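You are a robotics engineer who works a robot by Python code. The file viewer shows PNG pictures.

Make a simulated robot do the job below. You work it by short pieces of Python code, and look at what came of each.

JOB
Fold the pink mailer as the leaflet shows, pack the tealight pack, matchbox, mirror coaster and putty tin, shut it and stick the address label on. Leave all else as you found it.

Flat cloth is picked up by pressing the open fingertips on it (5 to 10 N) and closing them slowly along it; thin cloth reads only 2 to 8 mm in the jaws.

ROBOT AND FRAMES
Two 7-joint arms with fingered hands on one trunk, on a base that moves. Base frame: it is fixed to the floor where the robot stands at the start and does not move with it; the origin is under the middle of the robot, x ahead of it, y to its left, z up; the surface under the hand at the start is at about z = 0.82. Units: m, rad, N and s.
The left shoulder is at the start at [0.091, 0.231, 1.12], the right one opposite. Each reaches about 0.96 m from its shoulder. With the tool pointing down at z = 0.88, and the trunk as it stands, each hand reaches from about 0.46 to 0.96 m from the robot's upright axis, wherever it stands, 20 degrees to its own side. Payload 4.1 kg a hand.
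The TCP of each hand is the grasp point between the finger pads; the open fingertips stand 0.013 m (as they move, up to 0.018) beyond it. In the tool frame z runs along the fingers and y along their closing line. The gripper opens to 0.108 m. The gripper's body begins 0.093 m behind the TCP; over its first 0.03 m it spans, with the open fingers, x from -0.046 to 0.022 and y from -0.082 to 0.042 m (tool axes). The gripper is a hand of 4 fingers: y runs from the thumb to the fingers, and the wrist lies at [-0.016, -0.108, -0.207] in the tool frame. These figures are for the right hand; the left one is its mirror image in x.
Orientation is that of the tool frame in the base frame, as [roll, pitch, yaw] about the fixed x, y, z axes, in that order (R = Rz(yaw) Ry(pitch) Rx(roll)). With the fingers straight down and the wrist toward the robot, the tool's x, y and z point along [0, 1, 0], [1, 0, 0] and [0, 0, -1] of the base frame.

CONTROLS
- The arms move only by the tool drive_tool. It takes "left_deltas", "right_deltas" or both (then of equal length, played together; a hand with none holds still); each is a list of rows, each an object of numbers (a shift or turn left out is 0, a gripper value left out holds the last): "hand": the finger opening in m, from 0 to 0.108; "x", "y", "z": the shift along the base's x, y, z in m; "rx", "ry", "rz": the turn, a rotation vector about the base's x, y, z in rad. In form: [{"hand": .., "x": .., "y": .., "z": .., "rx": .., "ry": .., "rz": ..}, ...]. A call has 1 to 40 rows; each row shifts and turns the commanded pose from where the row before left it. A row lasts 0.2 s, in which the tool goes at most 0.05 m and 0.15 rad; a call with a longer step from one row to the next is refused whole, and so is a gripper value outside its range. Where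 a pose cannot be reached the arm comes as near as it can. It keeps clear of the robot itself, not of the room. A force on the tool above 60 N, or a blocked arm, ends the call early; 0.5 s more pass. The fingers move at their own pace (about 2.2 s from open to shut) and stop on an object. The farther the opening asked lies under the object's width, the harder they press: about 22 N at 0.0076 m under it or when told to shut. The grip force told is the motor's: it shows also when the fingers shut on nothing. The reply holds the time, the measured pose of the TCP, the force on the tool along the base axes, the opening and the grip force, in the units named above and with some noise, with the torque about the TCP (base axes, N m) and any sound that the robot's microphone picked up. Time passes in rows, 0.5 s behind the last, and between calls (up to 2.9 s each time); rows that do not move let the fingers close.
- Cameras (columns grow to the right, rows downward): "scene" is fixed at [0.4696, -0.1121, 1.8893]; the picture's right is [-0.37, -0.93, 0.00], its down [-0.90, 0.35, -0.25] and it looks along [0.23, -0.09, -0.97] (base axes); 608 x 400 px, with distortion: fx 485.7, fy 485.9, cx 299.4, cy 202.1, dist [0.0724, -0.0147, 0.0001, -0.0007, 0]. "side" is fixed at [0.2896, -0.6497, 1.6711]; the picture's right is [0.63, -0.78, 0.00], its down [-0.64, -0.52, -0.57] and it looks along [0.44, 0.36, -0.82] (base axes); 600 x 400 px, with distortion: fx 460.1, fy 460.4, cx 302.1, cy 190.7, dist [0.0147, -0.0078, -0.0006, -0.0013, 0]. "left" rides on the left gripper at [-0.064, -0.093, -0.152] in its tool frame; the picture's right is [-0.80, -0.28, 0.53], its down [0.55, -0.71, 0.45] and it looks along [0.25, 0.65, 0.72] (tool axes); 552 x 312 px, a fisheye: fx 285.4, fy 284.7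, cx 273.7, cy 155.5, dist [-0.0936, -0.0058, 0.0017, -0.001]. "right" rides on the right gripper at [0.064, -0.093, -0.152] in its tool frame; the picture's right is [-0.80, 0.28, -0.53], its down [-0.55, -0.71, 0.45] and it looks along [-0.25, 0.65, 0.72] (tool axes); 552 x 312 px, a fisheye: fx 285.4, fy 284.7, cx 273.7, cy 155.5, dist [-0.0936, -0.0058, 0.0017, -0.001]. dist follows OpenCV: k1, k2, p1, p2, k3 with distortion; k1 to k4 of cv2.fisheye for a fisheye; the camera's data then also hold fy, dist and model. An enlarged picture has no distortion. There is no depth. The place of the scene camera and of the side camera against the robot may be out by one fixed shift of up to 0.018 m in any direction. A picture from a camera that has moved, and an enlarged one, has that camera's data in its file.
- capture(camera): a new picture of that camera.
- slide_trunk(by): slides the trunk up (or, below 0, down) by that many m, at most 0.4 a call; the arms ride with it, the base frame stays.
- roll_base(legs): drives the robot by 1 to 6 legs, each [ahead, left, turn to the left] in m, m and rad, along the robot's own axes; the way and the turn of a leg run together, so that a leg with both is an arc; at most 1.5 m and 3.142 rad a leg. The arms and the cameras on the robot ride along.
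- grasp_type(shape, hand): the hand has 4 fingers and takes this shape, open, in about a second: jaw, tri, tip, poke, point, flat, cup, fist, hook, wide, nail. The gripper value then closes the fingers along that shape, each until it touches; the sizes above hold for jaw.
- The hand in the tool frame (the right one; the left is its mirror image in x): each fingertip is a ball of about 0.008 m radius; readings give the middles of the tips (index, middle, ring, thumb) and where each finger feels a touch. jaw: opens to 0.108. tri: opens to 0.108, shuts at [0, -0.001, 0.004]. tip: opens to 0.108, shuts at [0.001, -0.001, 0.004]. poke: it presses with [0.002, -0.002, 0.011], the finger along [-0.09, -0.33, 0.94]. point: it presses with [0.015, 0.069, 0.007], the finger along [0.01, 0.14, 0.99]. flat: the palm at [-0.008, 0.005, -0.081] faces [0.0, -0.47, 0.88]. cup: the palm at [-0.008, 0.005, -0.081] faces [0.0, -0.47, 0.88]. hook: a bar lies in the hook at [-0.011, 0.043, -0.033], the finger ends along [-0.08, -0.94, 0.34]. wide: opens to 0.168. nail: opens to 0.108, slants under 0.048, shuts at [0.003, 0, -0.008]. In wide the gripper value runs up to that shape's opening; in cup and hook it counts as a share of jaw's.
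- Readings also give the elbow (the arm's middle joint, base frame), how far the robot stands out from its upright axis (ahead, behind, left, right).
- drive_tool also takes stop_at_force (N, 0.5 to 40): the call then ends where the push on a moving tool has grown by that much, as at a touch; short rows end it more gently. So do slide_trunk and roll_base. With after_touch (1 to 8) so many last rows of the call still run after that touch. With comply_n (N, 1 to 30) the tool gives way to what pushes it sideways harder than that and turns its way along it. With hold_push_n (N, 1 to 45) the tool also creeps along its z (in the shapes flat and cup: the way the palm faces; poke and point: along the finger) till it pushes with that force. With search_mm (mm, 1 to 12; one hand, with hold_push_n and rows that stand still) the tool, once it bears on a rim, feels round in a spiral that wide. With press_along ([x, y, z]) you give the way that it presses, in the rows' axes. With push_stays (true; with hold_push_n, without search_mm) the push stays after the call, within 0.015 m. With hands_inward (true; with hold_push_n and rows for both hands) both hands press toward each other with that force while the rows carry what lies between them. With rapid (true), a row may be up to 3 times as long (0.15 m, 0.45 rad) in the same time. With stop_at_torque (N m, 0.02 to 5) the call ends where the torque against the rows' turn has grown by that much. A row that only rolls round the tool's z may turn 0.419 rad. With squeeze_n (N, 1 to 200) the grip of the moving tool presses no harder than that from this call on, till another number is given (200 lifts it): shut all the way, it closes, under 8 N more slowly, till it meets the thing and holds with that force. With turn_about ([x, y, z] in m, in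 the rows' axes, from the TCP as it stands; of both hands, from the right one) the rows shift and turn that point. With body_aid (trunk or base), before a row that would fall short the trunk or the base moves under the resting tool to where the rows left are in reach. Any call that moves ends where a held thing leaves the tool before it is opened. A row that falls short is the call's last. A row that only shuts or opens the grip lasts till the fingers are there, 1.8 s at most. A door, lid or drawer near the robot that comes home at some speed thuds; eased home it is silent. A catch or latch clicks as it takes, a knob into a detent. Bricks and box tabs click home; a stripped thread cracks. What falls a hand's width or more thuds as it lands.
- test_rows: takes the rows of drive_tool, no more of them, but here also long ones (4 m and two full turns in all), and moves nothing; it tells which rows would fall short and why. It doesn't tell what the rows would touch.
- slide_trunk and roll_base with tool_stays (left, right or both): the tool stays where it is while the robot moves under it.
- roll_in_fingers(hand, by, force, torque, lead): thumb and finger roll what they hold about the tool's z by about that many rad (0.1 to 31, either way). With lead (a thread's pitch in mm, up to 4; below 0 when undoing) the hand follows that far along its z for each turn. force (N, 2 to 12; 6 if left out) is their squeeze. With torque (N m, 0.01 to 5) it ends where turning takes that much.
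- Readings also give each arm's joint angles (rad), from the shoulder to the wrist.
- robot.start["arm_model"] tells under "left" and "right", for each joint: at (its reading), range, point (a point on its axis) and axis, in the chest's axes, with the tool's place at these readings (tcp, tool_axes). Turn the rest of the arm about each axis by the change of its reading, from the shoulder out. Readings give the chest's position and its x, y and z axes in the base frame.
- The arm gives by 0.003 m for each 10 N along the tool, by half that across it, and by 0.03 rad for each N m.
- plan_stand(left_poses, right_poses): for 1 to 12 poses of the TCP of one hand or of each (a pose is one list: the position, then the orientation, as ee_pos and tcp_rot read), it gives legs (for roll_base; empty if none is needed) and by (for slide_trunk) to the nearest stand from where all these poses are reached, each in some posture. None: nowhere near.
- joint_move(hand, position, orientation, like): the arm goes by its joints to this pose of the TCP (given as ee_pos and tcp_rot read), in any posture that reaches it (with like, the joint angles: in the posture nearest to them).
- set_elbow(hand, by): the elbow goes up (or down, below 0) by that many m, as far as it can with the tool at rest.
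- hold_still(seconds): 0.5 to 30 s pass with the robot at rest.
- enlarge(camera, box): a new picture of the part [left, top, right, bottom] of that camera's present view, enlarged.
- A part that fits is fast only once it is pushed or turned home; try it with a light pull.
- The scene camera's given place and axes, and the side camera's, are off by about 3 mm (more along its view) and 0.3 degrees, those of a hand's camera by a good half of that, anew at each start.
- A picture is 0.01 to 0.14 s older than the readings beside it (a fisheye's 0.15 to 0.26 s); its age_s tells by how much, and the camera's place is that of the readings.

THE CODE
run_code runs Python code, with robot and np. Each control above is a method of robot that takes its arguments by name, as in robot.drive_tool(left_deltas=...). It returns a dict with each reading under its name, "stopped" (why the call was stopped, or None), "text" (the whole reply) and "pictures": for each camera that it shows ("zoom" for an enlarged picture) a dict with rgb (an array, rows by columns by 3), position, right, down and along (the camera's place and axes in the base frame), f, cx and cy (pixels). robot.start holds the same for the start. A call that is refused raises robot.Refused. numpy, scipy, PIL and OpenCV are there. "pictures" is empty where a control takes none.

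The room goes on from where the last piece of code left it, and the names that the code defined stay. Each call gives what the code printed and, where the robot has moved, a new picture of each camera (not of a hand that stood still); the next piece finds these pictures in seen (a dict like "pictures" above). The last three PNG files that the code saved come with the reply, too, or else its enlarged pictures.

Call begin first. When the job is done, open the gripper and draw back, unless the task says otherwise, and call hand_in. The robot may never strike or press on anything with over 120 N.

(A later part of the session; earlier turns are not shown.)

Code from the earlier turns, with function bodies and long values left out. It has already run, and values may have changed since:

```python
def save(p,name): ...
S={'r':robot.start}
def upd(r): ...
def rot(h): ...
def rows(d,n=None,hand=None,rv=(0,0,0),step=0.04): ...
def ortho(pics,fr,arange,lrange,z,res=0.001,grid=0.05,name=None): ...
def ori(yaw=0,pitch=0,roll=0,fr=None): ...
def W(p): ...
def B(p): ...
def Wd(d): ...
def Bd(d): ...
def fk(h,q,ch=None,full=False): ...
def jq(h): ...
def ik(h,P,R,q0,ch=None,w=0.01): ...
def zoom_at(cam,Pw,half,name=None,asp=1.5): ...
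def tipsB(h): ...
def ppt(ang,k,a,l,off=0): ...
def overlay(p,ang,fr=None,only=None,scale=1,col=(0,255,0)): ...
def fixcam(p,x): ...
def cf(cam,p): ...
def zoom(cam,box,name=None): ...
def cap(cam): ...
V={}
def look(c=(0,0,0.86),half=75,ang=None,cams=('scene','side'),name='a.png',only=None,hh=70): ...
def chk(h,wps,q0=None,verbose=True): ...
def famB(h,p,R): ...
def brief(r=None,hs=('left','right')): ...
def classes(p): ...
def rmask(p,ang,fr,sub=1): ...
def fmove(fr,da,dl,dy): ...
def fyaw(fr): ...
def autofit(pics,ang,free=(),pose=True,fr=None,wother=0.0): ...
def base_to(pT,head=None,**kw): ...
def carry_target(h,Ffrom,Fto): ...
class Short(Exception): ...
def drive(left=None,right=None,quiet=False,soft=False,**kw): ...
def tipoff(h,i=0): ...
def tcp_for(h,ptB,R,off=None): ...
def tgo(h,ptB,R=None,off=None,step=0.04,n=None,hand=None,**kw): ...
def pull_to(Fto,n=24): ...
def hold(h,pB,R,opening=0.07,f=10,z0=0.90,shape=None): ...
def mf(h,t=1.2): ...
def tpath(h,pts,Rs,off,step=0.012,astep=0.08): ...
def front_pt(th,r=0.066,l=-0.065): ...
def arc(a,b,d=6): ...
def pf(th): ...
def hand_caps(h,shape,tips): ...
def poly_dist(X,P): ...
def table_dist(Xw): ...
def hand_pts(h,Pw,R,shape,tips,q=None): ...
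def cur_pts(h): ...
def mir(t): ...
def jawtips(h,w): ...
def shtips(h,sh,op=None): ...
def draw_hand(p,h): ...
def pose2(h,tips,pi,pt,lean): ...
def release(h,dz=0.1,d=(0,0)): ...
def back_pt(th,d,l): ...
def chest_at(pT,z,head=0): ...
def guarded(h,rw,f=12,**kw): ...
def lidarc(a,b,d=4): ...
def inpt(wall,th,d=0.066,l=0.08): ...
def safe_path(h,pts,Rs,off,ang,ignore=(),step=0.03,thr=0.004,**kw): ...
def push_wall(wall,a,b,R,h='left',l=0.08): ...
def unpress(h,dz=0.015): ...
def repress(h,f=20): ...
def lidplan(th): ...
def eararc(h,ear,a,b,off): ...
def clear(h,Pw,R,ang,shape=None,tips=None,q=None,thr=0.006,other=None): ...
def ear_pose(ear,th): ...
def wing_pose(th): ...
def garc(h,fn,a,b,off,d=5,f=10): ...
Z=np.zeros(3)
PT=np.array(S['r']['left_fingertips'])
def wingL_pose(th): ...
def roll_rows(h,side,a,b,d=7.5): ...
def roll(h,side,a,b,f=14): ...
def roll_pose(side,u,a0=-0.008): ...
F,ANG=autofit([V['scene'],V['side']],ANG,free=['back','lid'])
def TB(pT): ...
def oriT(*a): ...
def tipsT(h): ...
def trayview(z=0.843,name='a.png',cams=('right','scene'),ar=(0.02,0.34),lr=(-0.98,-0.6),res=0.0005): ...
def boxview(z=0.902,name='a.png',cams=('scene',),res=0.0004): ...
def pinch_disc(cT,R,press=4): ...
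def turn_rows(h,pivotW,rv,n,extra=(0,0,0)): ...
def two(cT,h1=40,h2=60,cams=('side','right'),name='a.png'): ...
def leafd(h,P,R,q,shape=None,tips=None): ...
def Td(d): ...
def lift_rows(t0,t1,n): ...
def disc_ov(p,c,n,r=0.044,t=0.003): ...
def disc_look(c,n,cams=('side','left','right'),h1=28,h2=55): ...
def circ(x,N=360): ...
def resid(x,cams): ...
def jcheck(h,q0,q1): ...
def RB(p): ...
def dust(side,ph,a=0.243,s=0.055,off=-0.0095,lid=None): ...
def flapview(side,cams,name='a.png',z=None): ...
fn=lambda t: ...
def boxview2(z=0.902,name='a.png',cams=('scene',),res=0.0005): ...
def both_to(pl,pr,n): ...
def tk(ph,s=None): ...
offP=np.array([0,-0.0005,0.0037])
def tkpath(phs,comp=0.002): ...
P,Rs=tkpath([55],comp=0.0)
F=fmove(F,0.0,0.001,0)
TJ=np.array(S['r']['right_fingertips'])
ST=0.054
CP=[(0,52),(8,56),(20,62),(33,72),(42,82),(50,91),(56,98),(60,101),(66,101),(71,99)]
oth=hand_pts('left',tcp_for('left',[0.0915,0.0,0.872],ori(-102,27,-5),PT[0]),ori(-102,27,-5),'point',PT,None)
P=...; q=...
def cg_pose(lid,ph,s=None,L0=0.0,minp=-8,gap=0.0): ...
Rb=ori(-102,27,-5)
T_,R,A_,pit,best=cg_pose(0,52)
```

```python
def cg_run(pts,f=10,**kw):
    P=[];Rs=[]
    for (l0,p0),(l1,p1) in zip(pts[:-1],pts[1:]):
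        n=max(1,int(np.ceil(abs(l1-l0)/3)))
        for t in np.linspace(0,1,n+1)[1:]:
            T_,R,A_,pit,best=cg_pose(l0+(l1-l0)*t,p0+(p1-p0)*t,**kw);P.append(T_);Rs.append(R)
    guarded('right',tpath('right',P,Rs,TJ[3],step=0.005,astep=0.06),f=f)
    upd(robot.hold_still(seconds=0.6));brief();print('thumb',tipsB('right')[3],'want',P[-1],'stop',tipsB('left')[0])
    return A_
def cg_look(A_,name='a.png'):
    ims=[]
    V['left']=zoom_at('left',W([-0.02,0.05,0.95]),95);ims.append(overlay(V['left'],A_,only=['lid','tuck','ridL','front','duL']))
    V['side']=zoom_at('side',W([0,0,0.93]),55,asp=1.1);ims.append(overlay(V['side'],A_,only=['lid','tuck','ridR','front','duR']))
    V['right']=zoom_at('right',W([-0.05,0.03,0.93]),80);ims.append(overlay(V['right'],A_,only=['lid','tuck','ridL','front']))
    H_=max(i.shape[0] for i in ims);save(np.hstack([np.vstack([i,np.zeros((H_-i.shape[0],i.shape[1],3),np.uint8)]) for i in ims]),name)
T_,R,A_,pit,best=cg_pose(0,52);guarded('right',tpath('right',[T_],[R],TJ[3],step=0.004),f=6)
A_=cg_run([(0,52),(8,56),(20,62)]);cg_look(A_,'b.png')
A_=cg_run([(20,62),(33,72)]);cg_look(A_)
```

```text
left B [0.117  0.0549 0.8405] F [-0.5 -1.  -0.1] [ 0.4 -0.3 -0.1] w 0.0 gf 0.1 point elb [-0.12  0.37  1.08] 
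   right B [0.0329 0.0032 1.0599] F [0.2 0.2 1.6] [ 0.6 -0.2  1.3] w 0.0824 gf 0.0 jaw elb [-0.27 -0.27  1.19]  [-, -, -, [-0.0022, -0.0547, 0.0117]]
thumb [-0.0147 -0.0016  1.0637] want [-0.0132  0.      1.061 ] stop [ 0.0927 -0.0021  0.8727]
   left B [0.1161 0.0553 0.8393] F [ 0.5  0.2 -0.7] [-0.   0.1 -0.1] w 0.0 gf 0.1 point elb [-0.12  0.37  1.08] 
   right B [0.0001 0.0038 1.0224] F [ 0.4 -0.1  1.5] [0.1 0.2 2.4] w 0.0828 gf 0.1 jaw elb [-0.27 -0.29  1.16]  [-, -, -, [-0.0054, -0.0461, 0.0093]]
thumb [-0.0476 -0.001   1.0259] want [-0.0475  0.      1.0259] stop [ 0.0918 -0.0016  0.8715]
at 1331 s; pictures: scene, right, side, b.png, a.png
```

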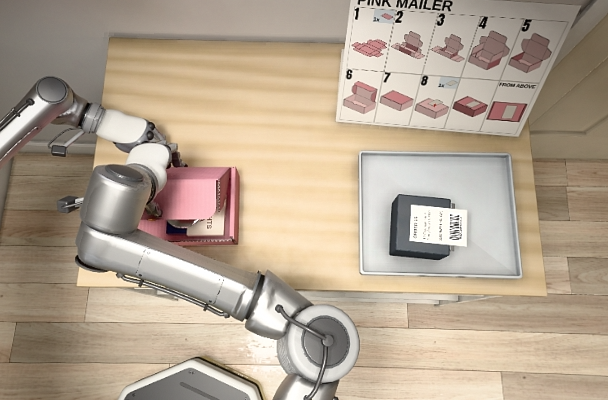

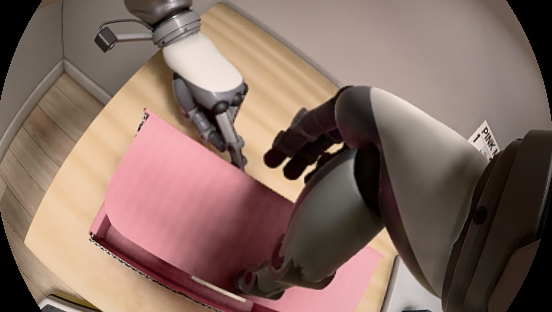

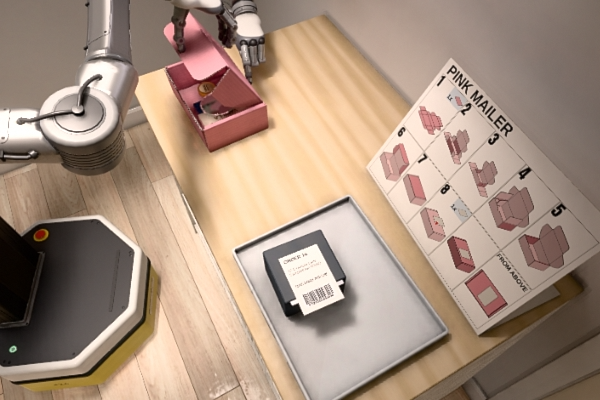

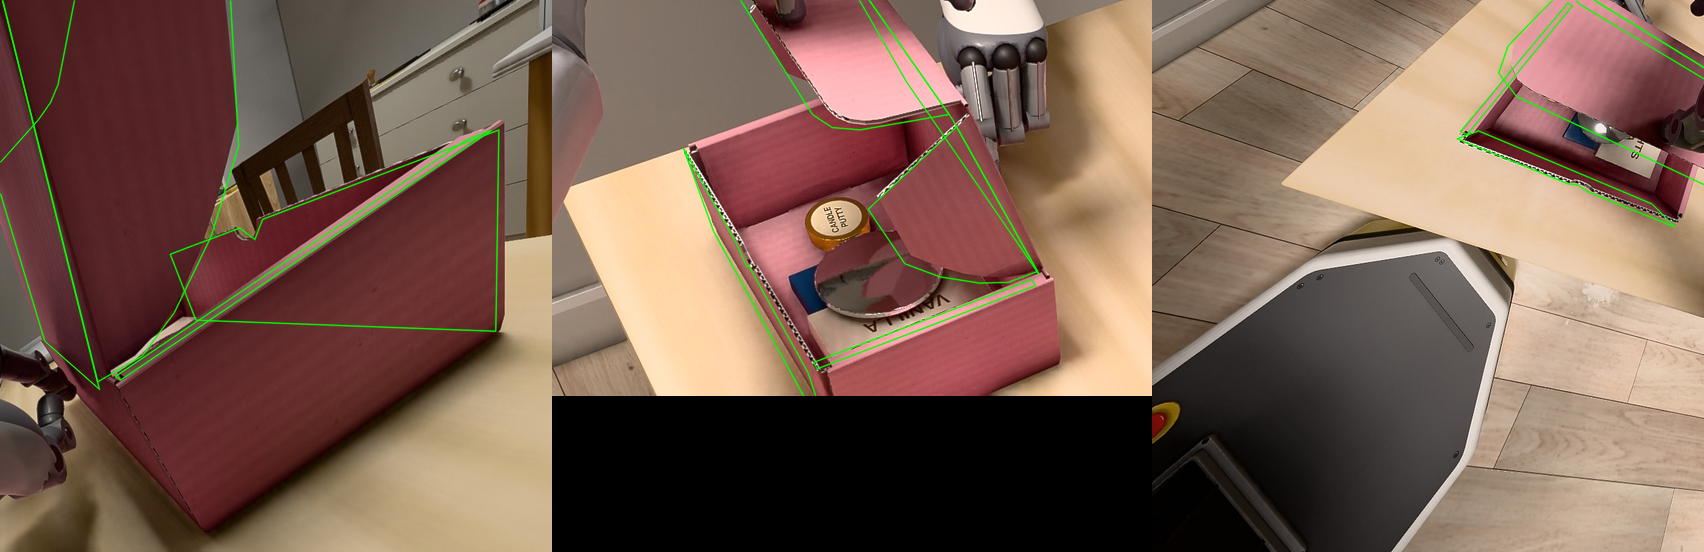

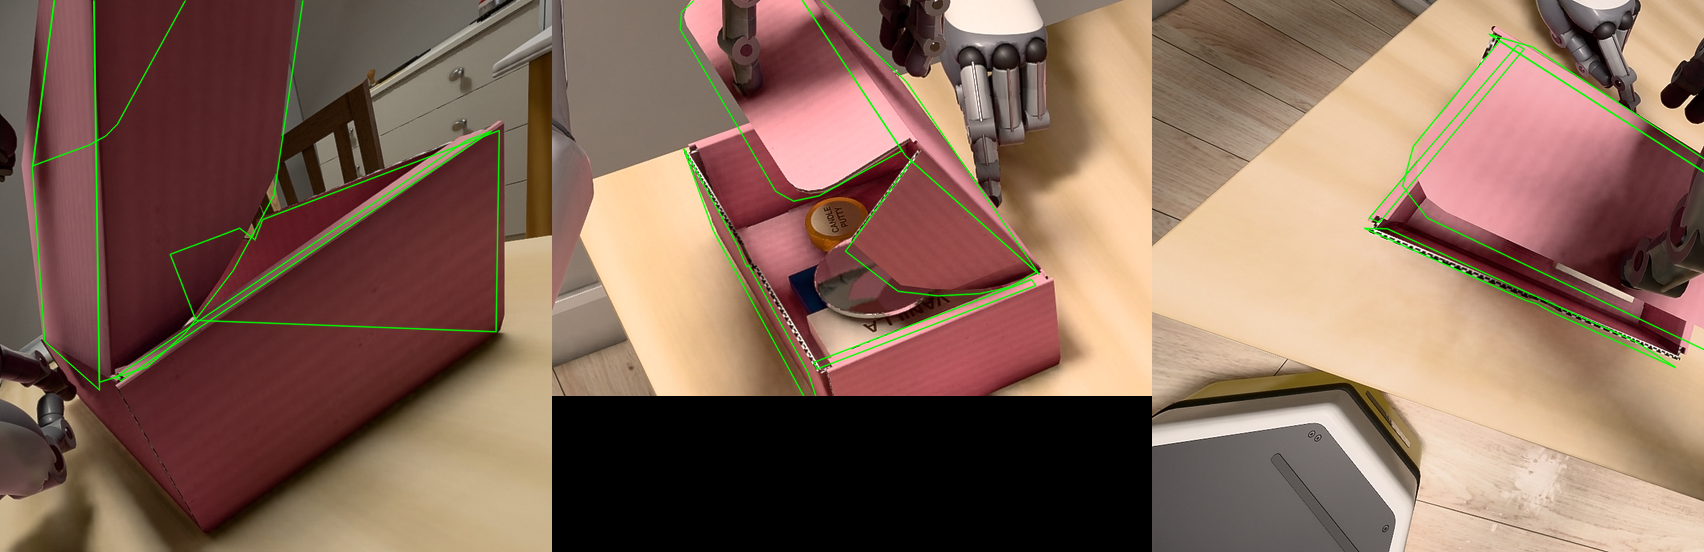

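```python
A_=cg_run([(33,72),(42,82),(50,91)]);cg_look(A_,'b.png')
A_=cg_run([(50,91),(56,97)]);cg_look(A_)
```

```text
left B [0.116  0.0553 0.8394] F [ 0.4 -0.3  0.3] [ 0.  -0.  -0.3] w 0.0 gf 0.0 point elb [-0.12  0.37  1.08] 
   right B [-0.0239  0.0036  0.9686] F [-2.1 -0.5  2.5] [-1.7 -0.9  2.5] w 0.078 gf 0.0 jaw elb [-0.29 -0.31  1.11]  [-, -, -, [-0.0052, -0.0421, 0.0072]]
thumb [-0.0716 -0.0013  0.9654] want [-0.0701  0.      0.9668] stop [ 0.0917 -0.0016  0.8716]
   left B [0.1161 0.0553 0.8394] F [ 0.1  0.5 -0.2] [0.2 0.2 0.3] w 0.0 gf 0.0 point elb [-0.12  0.37  1.08] 
   right B [-0.0258  0.0039  0.9568] F [-1.8  0.6  1.9] [-1.9  0.5  2. ] w 0.0814 gf 0.1 jaw elb [-0.31 -0.31  1.09]  [-, -, -, [-0.0049, -0.0417, 0.0076]]
thumb [-0.0718 -0.0013  0.9485] want [-0.0721  0.      0.9466] stop [ 0.0918 -0.0016  0.8716]
at 1337 s; pictures: scene, right, side, b.png, a.png
```

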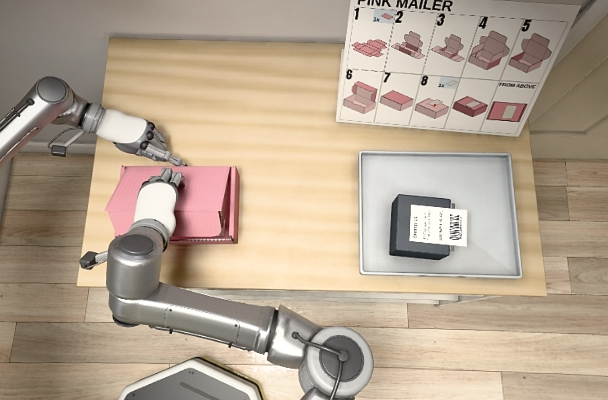

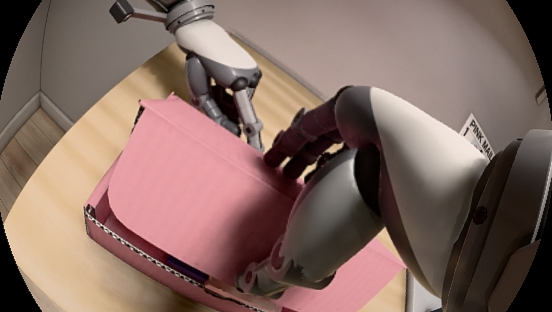

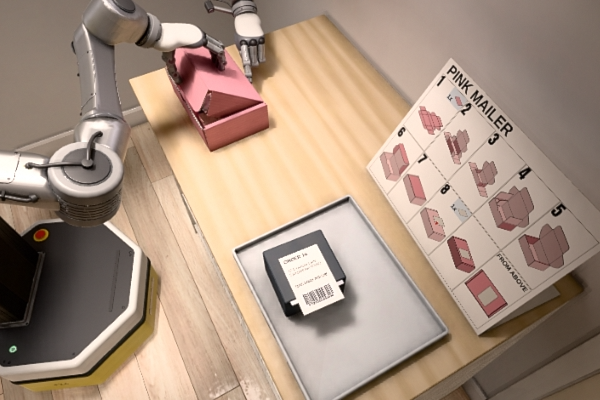

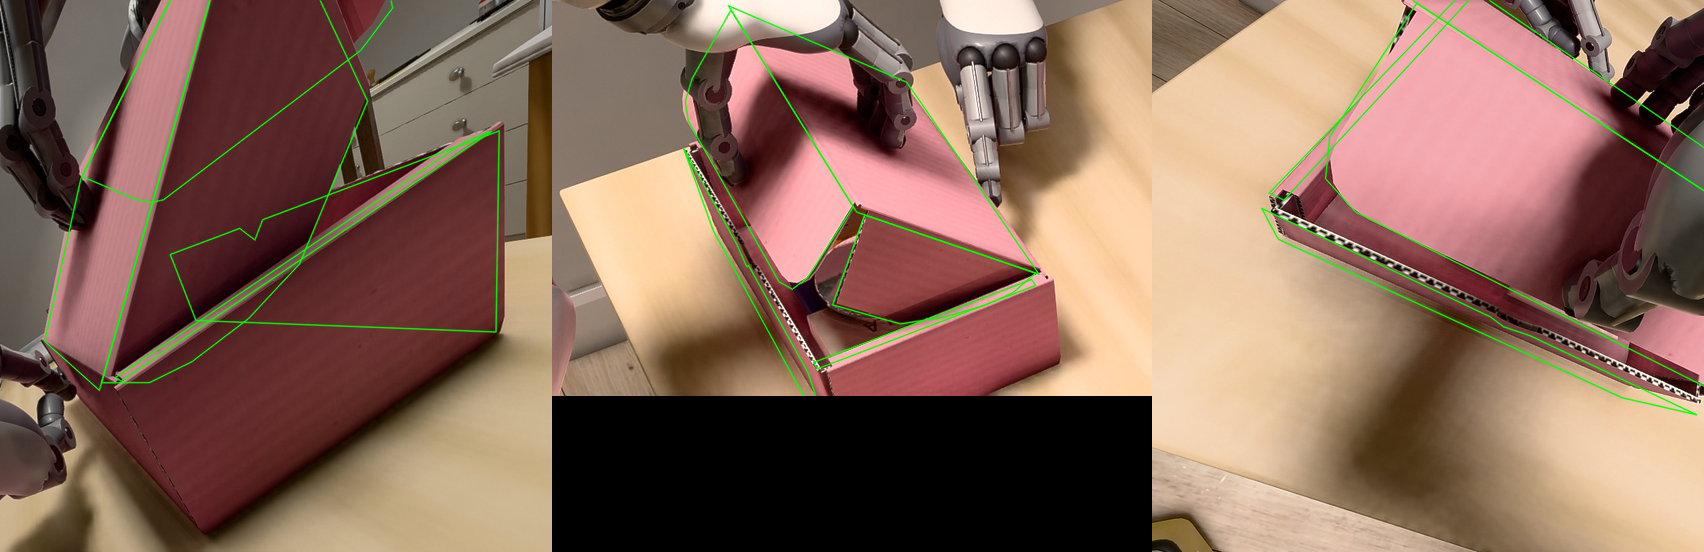

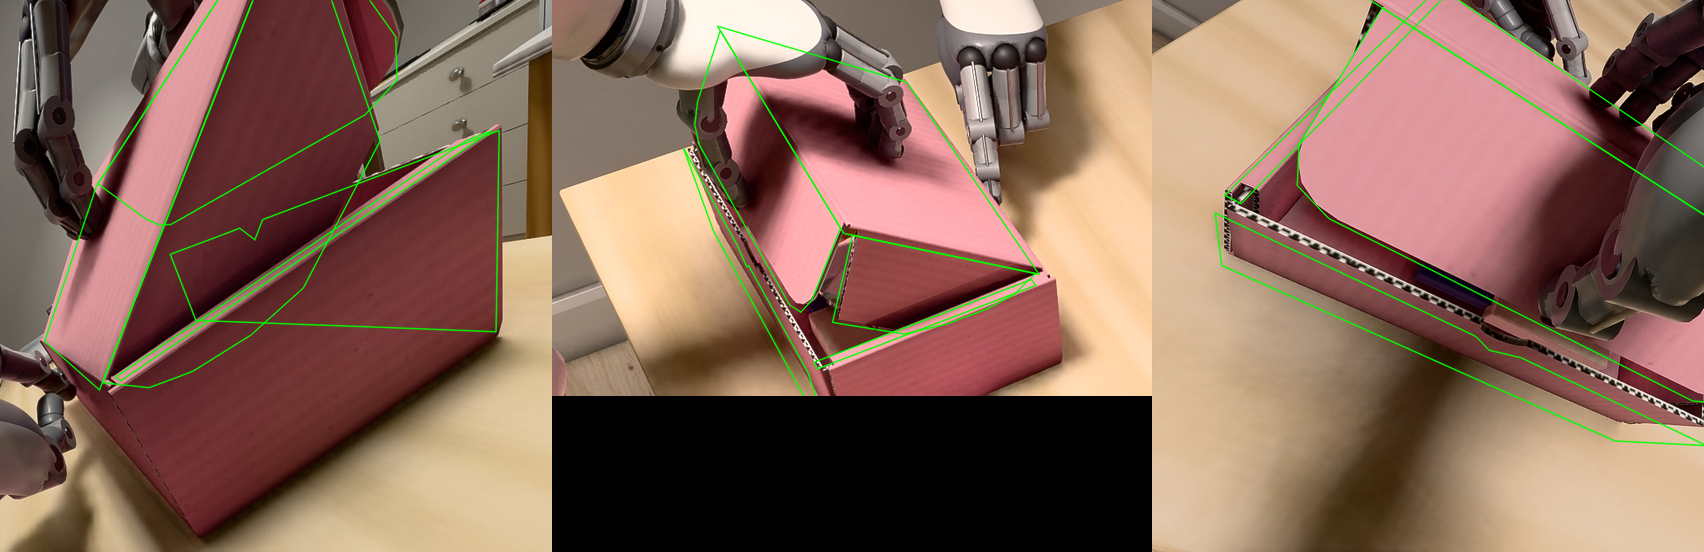

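```python
def fview(zs,name='a.png'):
    ps=[cap('right'),zoom_at('right',W([-0.07,0.05,0.91]),60)]
    sc=[zoom_at('scene',W([-0.03,-0.03,0.9]),45)];sd=[zoom_at('side',W([-0.03,-0.03,0.9]),40)]
    ims=[np.vstack([ortho(p,F,(-0.11,-0.04),(-0.13,0.13),z,res=0.0003,grid=0.01) for p in (ps,sc,sd)]) for z in zs]
    save(np.hstack(ims),name)
print(ppt(A_,'tuck',0.38,0,0))
fview([0.899,0.925])
```

```text
[-0.0747  0.      0.9251]
at 1337 s; pictures: a.png
```

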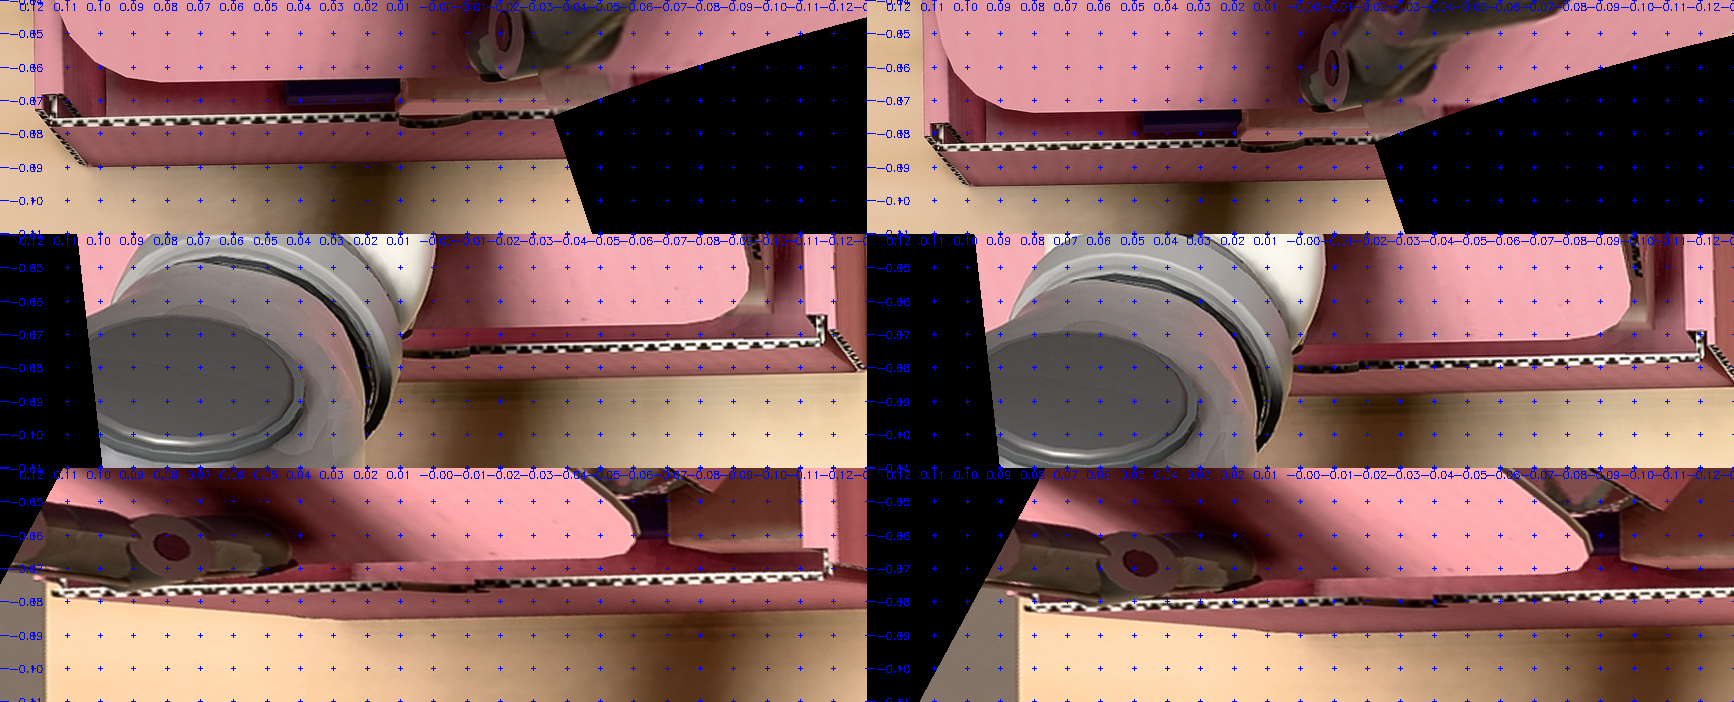

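```python
A_=cg_run([(56,97),(59,101),(62,101.5)])
z_=ppt(A_,'tuck',0.38,0,0);print(z_)
fview([0.899,z_[2]])
```

```text
left B [0.1162 0.0553 0.8395] F [0.4 1.  0.5] [ 0.7 -0.1 -0. ] w 0.0 gf 0.1 point elb [-0.12  0.37  1.08]  [[-0.0213, 0.0713, 0.005], -, -, -]
   right B [-0.0274  0.0054  0.9409] F [-1.6 -1.2  1.3] [-1.6 -1.   2. ] w 0.0791 gf 0.0 jaw elb [-0.32 -0.32  1.07]  [[0.0094, 0.0432, 0.0105], [-0.0106, 0.0426, 0.0089], -, [-0.0044, -0.0421, 0.0056]]
thumb [-0.0739  0.0006  0.9284] want [-0.0725  0.      0.9281] stop [ 0.0915 -0.0015  0.872 ]
[-0.0712  0.      0.9064]
at 1339 s; pictures: scene, right, side, a.png
```

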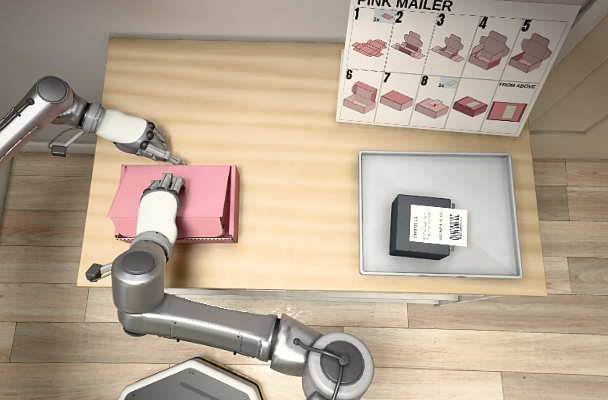

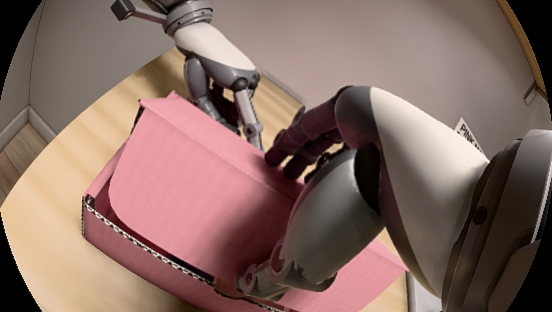

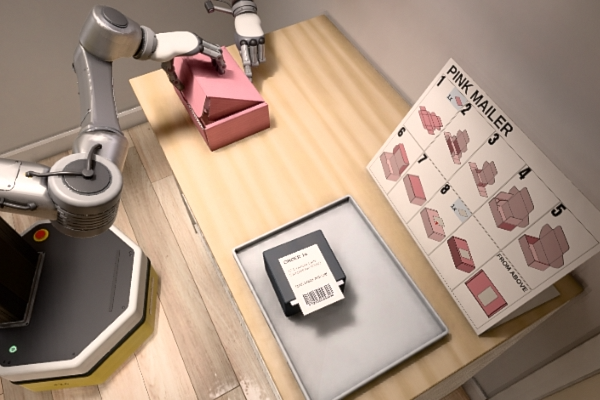

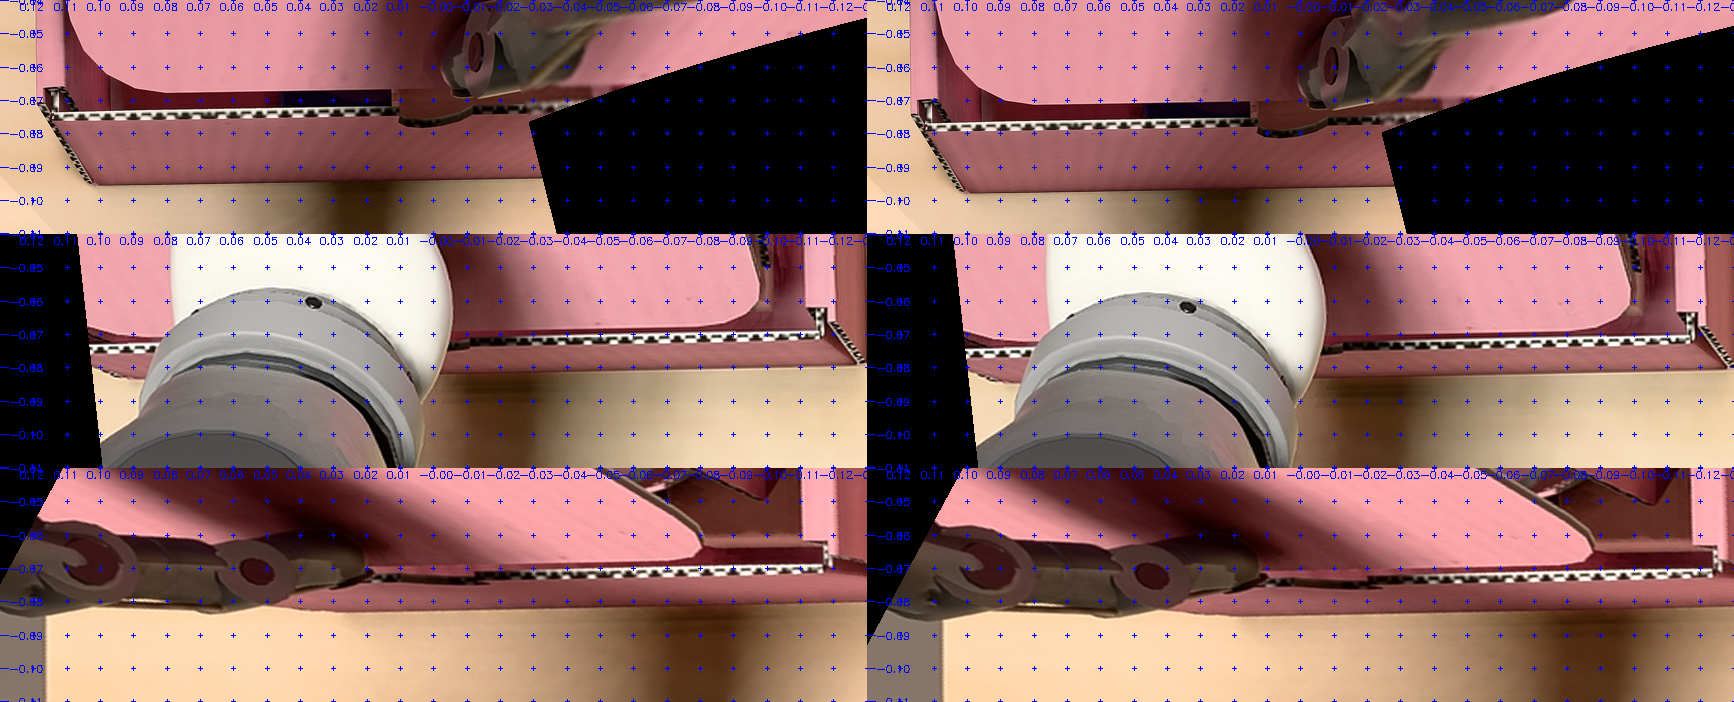

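```python
A_=cg_run([(62,101.5),(62.6,103.5),(67,103.5)],f=5)
z_=ppt(A_,'tuck',0.38,0,0);print(z_)
cg_look(A_,'b.png');fview([0.899])
```

```text
left B [0.1163 0.0554 0.8395] F [ 1.4  0.8 -0.3] [ 1. -0.  0.] w 0.1036 gf 0.0 point elb [-0.12  0.37  1.08]  [[-0.0197, 0.0706, 0.0047], -, -, -]
   right B [-0.028   0.0028  0.9311] F [-1.7  1.8  1.6] [-1.8  1.3  1.7] w 0.079 gf 0.0 jaw elb [-0.32 -0.32  1.06]  [[0.0092, 0.0429, 0.0083], [-0.0094, 0.0429, 0.0095], -, [-0.0049, -0.0418, 0.0066]]
thumb [-0.0714 -0.0017  0.9147] want [-0.0727  0.      0.9138] stop [0.0923 0.0006 0.8716]
[-0.0688  0.      0.8924]
at 1341 s; pictures: scene, right, left, side, b.png, a.png
```

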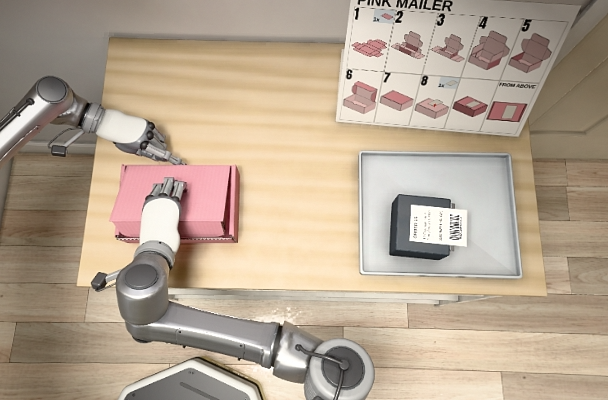

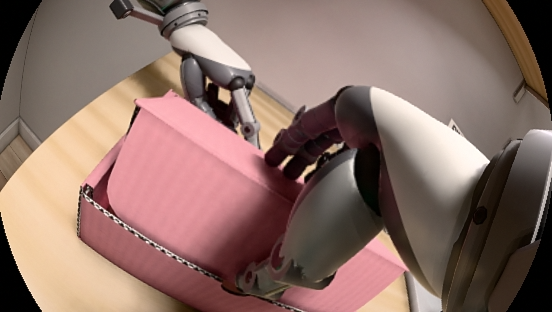

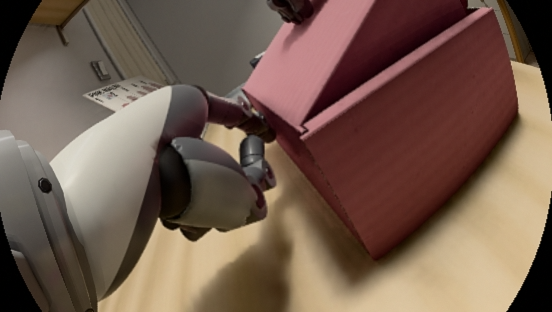

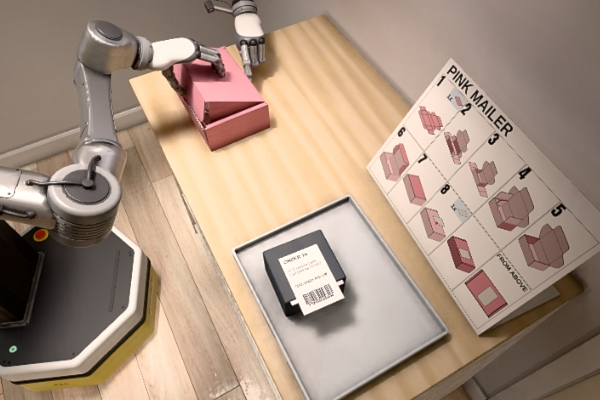

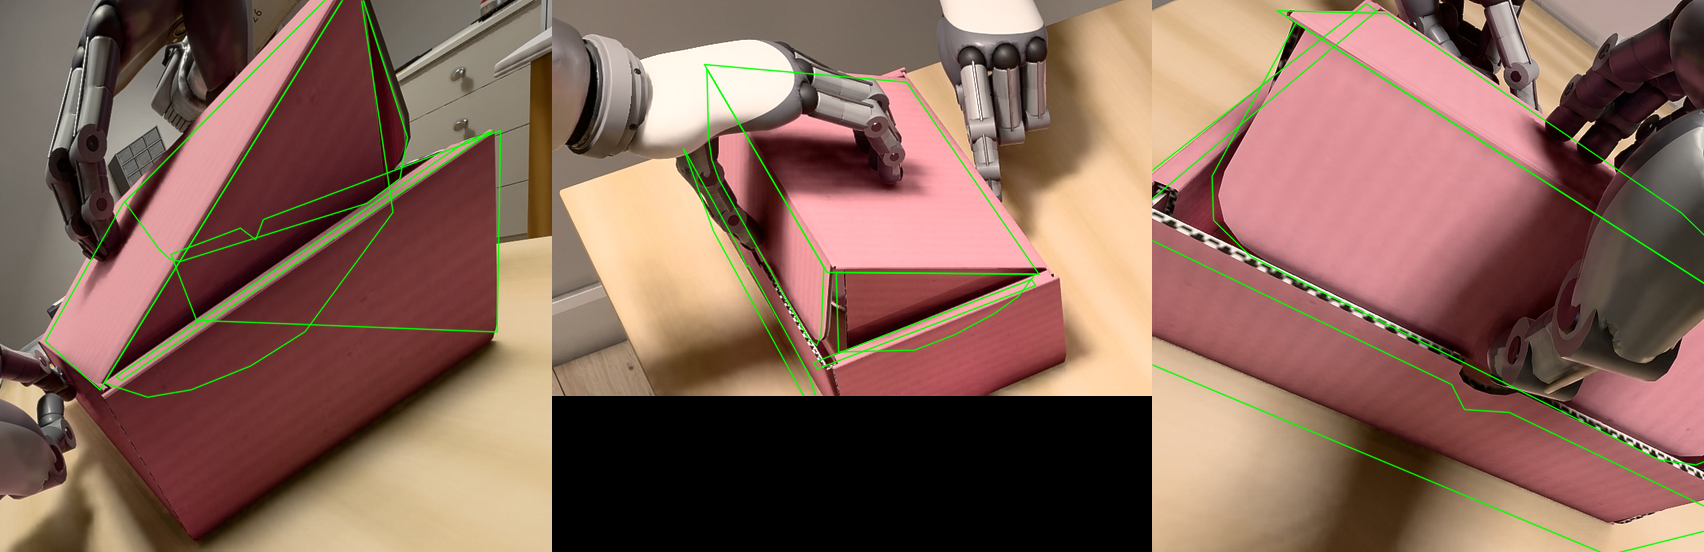

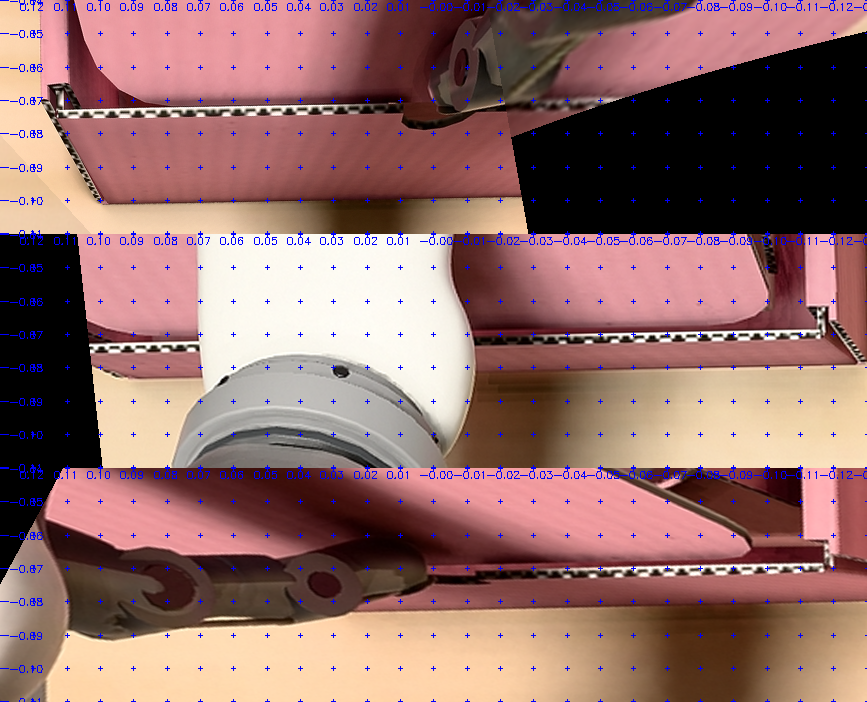

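```python
A_=cg_run([(67,103.5),(69.5,102)],f=5)
ti=tipsB('right')[0];print(ti)
h0=np.array([0.0821,0,0.899])
def lidrot(p,d):
    v=p-h0;c,s=np.cos(np.radians(d)),np.sin(np.radians(d));return h0+np.array([c*v[0]-s*v[2],v[1],s*v[0]+c*v[2]])
pit0=cg_pose(69.5,102)[3];print(pit0)
offI=tipoff('right',0)
P=[lidrot(ti,d) for d in (0.8,1.8,3,4,5)];Rs=[ori(0,pit0-x,0) for x in (4,9,14,19,24)]
guarded('right',tpath('right',P,Rs,offI,step=0.004,astep=0.06),f=6)
upd(robot.hold_still(seconds=0.6));brief();print(tipsB('right'))
cg_look({**ANG,'lid':74.5,'tuck':93})
```

```text
left B [0.1163 0.0554 0.8393] F [ 1.3 -0.6 -0.4] [ 1.1  0.6 -0.4] w 0.1036 gf 0.0 point elb [-0.12  0.37  1.08]  [[-0.0199, 0.0718, 0.0057], -, -, -]
   right B [-0.0307  0.0057  0.9257] F [ 0.7 -0.4  2.1] [ 0.3 -0.9  1.9] w 0.078 gf 0.1 jaw elb [-0.33 -0.32  1.05]  [[0.008, 0.0439, 0.0077], [-0.0103, 0.0442, 0.0084], -, [-0.0048, -0.0413, 0.0074]]
thumb [-0.0747  0.0011  0.9068] want [-0.0746  0.      0.9075] stop [ 0.0919 -0.0016  0.8725]
[0.0156 0.0141 0.9388]
19.75
   left B [0.1163 0.0556 0.8392] F [-0.3 -0.3  0.7] [-0.1 -0.1 -0.2] w 0.1036 gf 0.0 point elb [-0.12  0.36  1.08] 
   right B [-0.0351  0.0068  0.9403] F [1.5 0.5 2. ] [ 2.4 -0.3  2.6] w 0.0791 gf 0.2 jaw elb [-0.3 -0.3  1.1]  [-, [-0.0129, 0.0482, 0.0133], -, -]
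[[ 0.0125  0.0158  0.9321]
 [ 0.0126 -0.0037  0.9319]
 [ 0.0131 -0.0215  0.9366]
 [-0.0827  0.0021  0.9421]]
at 1346 s; pictures: scene, right, side, a.png
```

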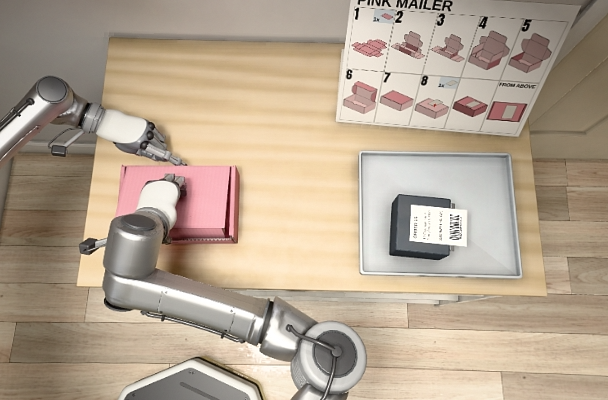

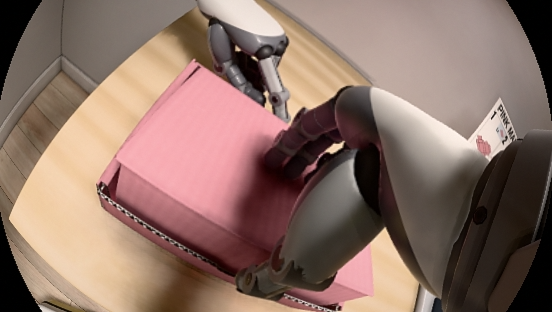

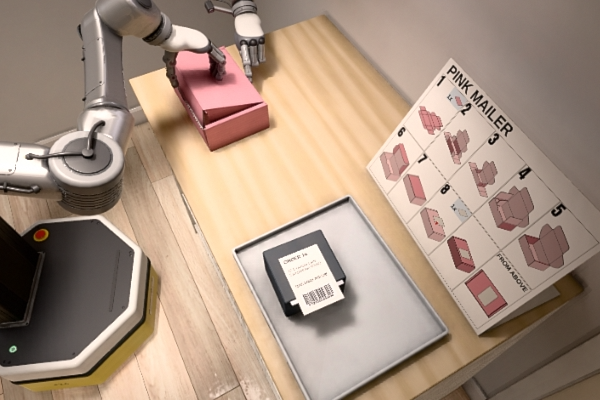

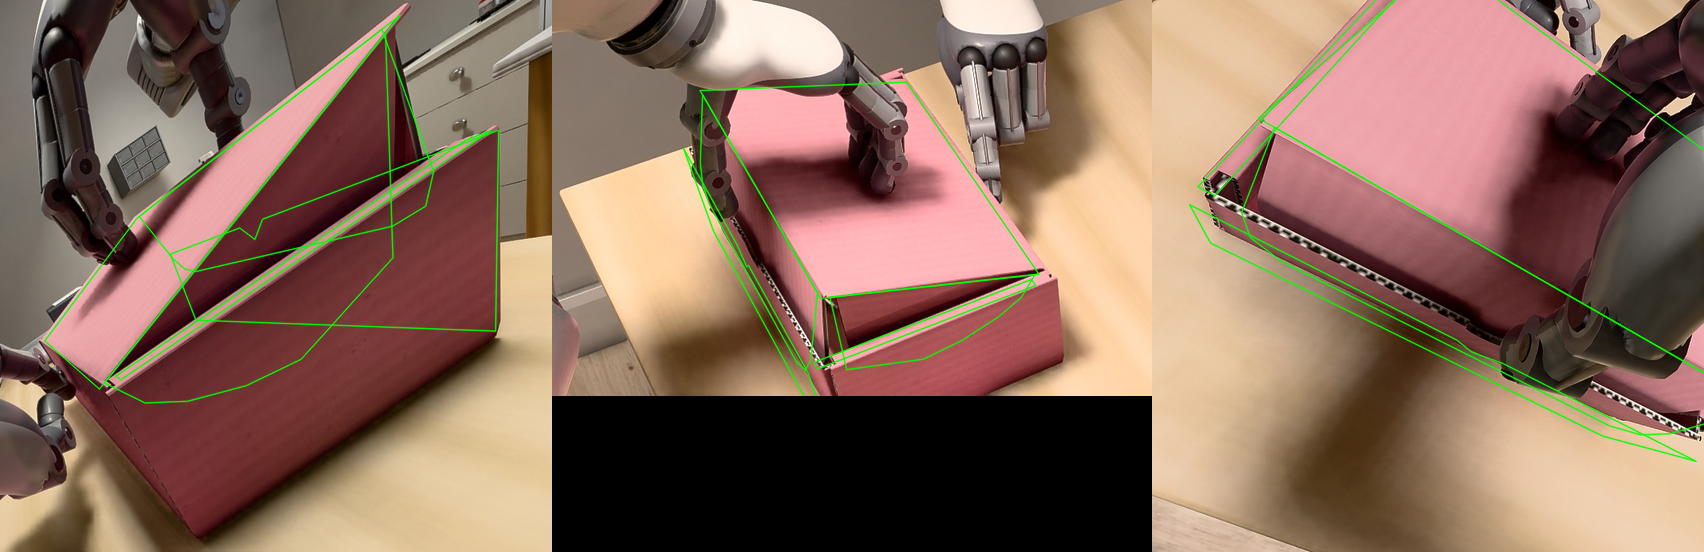

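```python
for dz in (0.009,0.007,0.005):
    r=drive(right=rows(Wd([-0.001,0,-dz]),n=int(dz/0.001)),stop_at_force=8,quiet=True)
    upd(robot.hold_still(seconds=0.6));brief(hs=['right']);print(tipsB('right')[1])
    if r['stopped']: break
cg_look({**ANG,'lid':93,'tuck':86})
```

```text
right B [-0.0377  0.0056  0.9328] F [ 0.4 -0.8  2.9] [-0.2 -0.1  2.6] w 0.0787 gf 0.1 jaw elb [-0.3  -0.3   1.09]  [-, [-0.0125, 0.0466, 0.0129], -, -]
[ 0.0084 -0.004   0.9255]
   right B [-0.0375  0.0062  0.924 ] F [-0.3  0.4  2. ] [ 0.6 -0.3  2.7] w 0.0794 gf 0.0 jaw elb [-0.3  -0.3   1.09]  [-, [-0.0132, 0.0489, 0.0129], -, -]
[ 0.0108 -0.0041  0.9159]
   right B [-0.0369  0.0065  0.9204] F [ 0.4 -0.7  1.3] [ 0.4 -0.2  1.9] w 0.0787 gf 0.0 jaw elb [-0.31 -0.3   1.09]  [-, [-0.0135, 0.0477, 0.0127], -, -]
[ 0.0098 -0.0029  0.9125]
at 1353 s; pictures: scene, right, side, a.png
```

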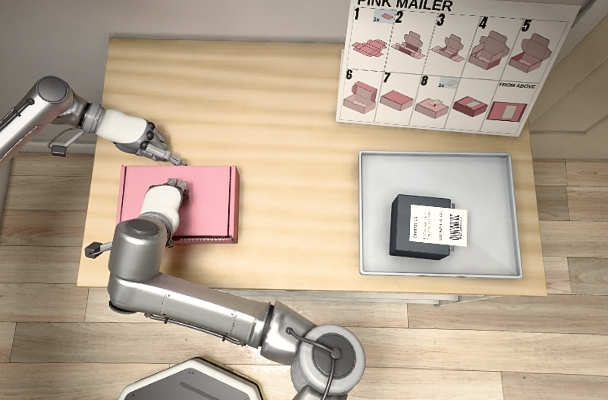

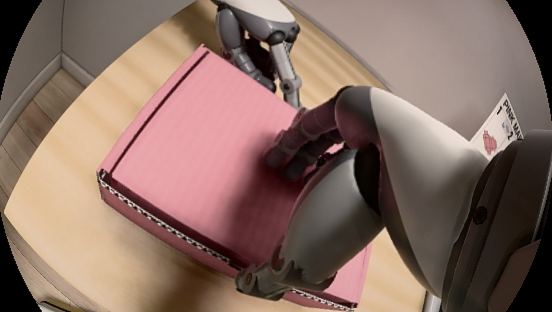

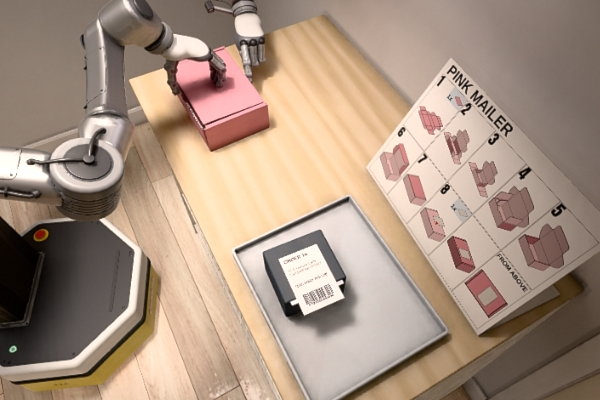

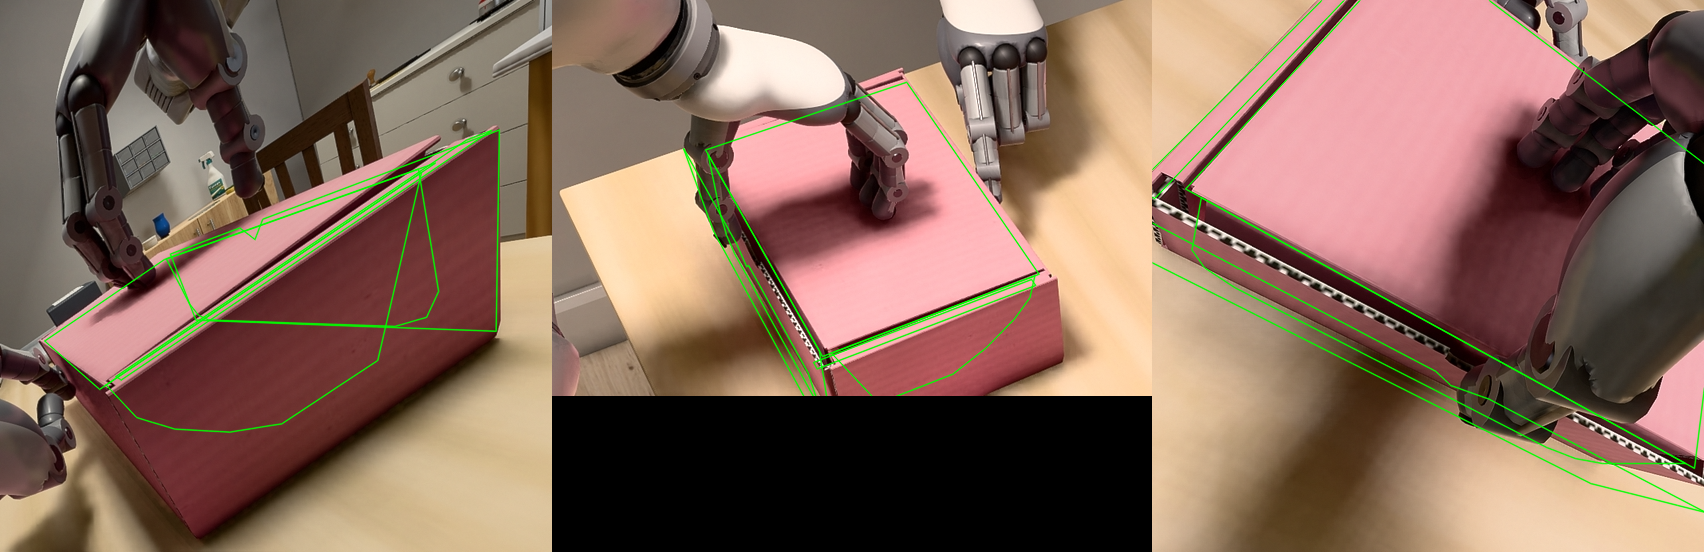

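```python
r=drive(right=rows(Wd([0,0,-0.008]),n=16),stop_at_force=6)
upd(robot.hold_still(seconds=0.6));brief(hs=['right']);print(tipsB('right')[1])
cg_look({**ANG,'lid':93,'tuck':86},'b.png')
r=upd(robot.hold_still(seconds=5));brief(hs=['right'])
r=drive(right=rows(Wd([0,0,0.012]),n=8)+[{'x':0.}]*4,soft=True)
print(tipsB('right')[1])
cg_look({**ANG,'lid':93,'tuck':86})
```

```text
STOPPED: stopped in row 16 (right hand): the force on the tool changed by as much as was asked; the commanded pose now 
   right B [-0.0379  0.0055  0.9158] F [-0.2  0.1  1.7]  w 0.0798 gf 0.0 jaw elb [-0.31 -0.3   1.08]  [-, [-0.0126, 0.0493, 0.0127], -, -]
   right B [-0.0378  0.0057  0.9158] F [-0.1 -0.1  2.8] [-0.6 -0.1  2.6] w 0.0798 gf 0.1 jaw elb [-0.3  -0.3   1.08]  [-, [-0.0118, 0.0478, 0.013], -, -]
[ 0.0097 -0.0041  0.909 ]
   right B [-0.0378  0.0055  0.9157] F [ 1.  -0.4  2.9] [0.5 0.3 2.6] w 0.0793 gf 0.1 jaw elb [-0.3  -0.3   1.08]  [-, [-0.0117, 0.0485, 0.0133], -, -]
   right B [-0.0388  0.0055  0.9264] F [-0.1  0.3  0.3] [-0.2 -0.1  0.2] w 0.0793 gf 0.1 jaw elb [-0.3  -0.3   1.09] 
[ 0.0086 -0.0042  0.9192]
at 1365 s; pictures: scene, right, side, b.png, a.png
```

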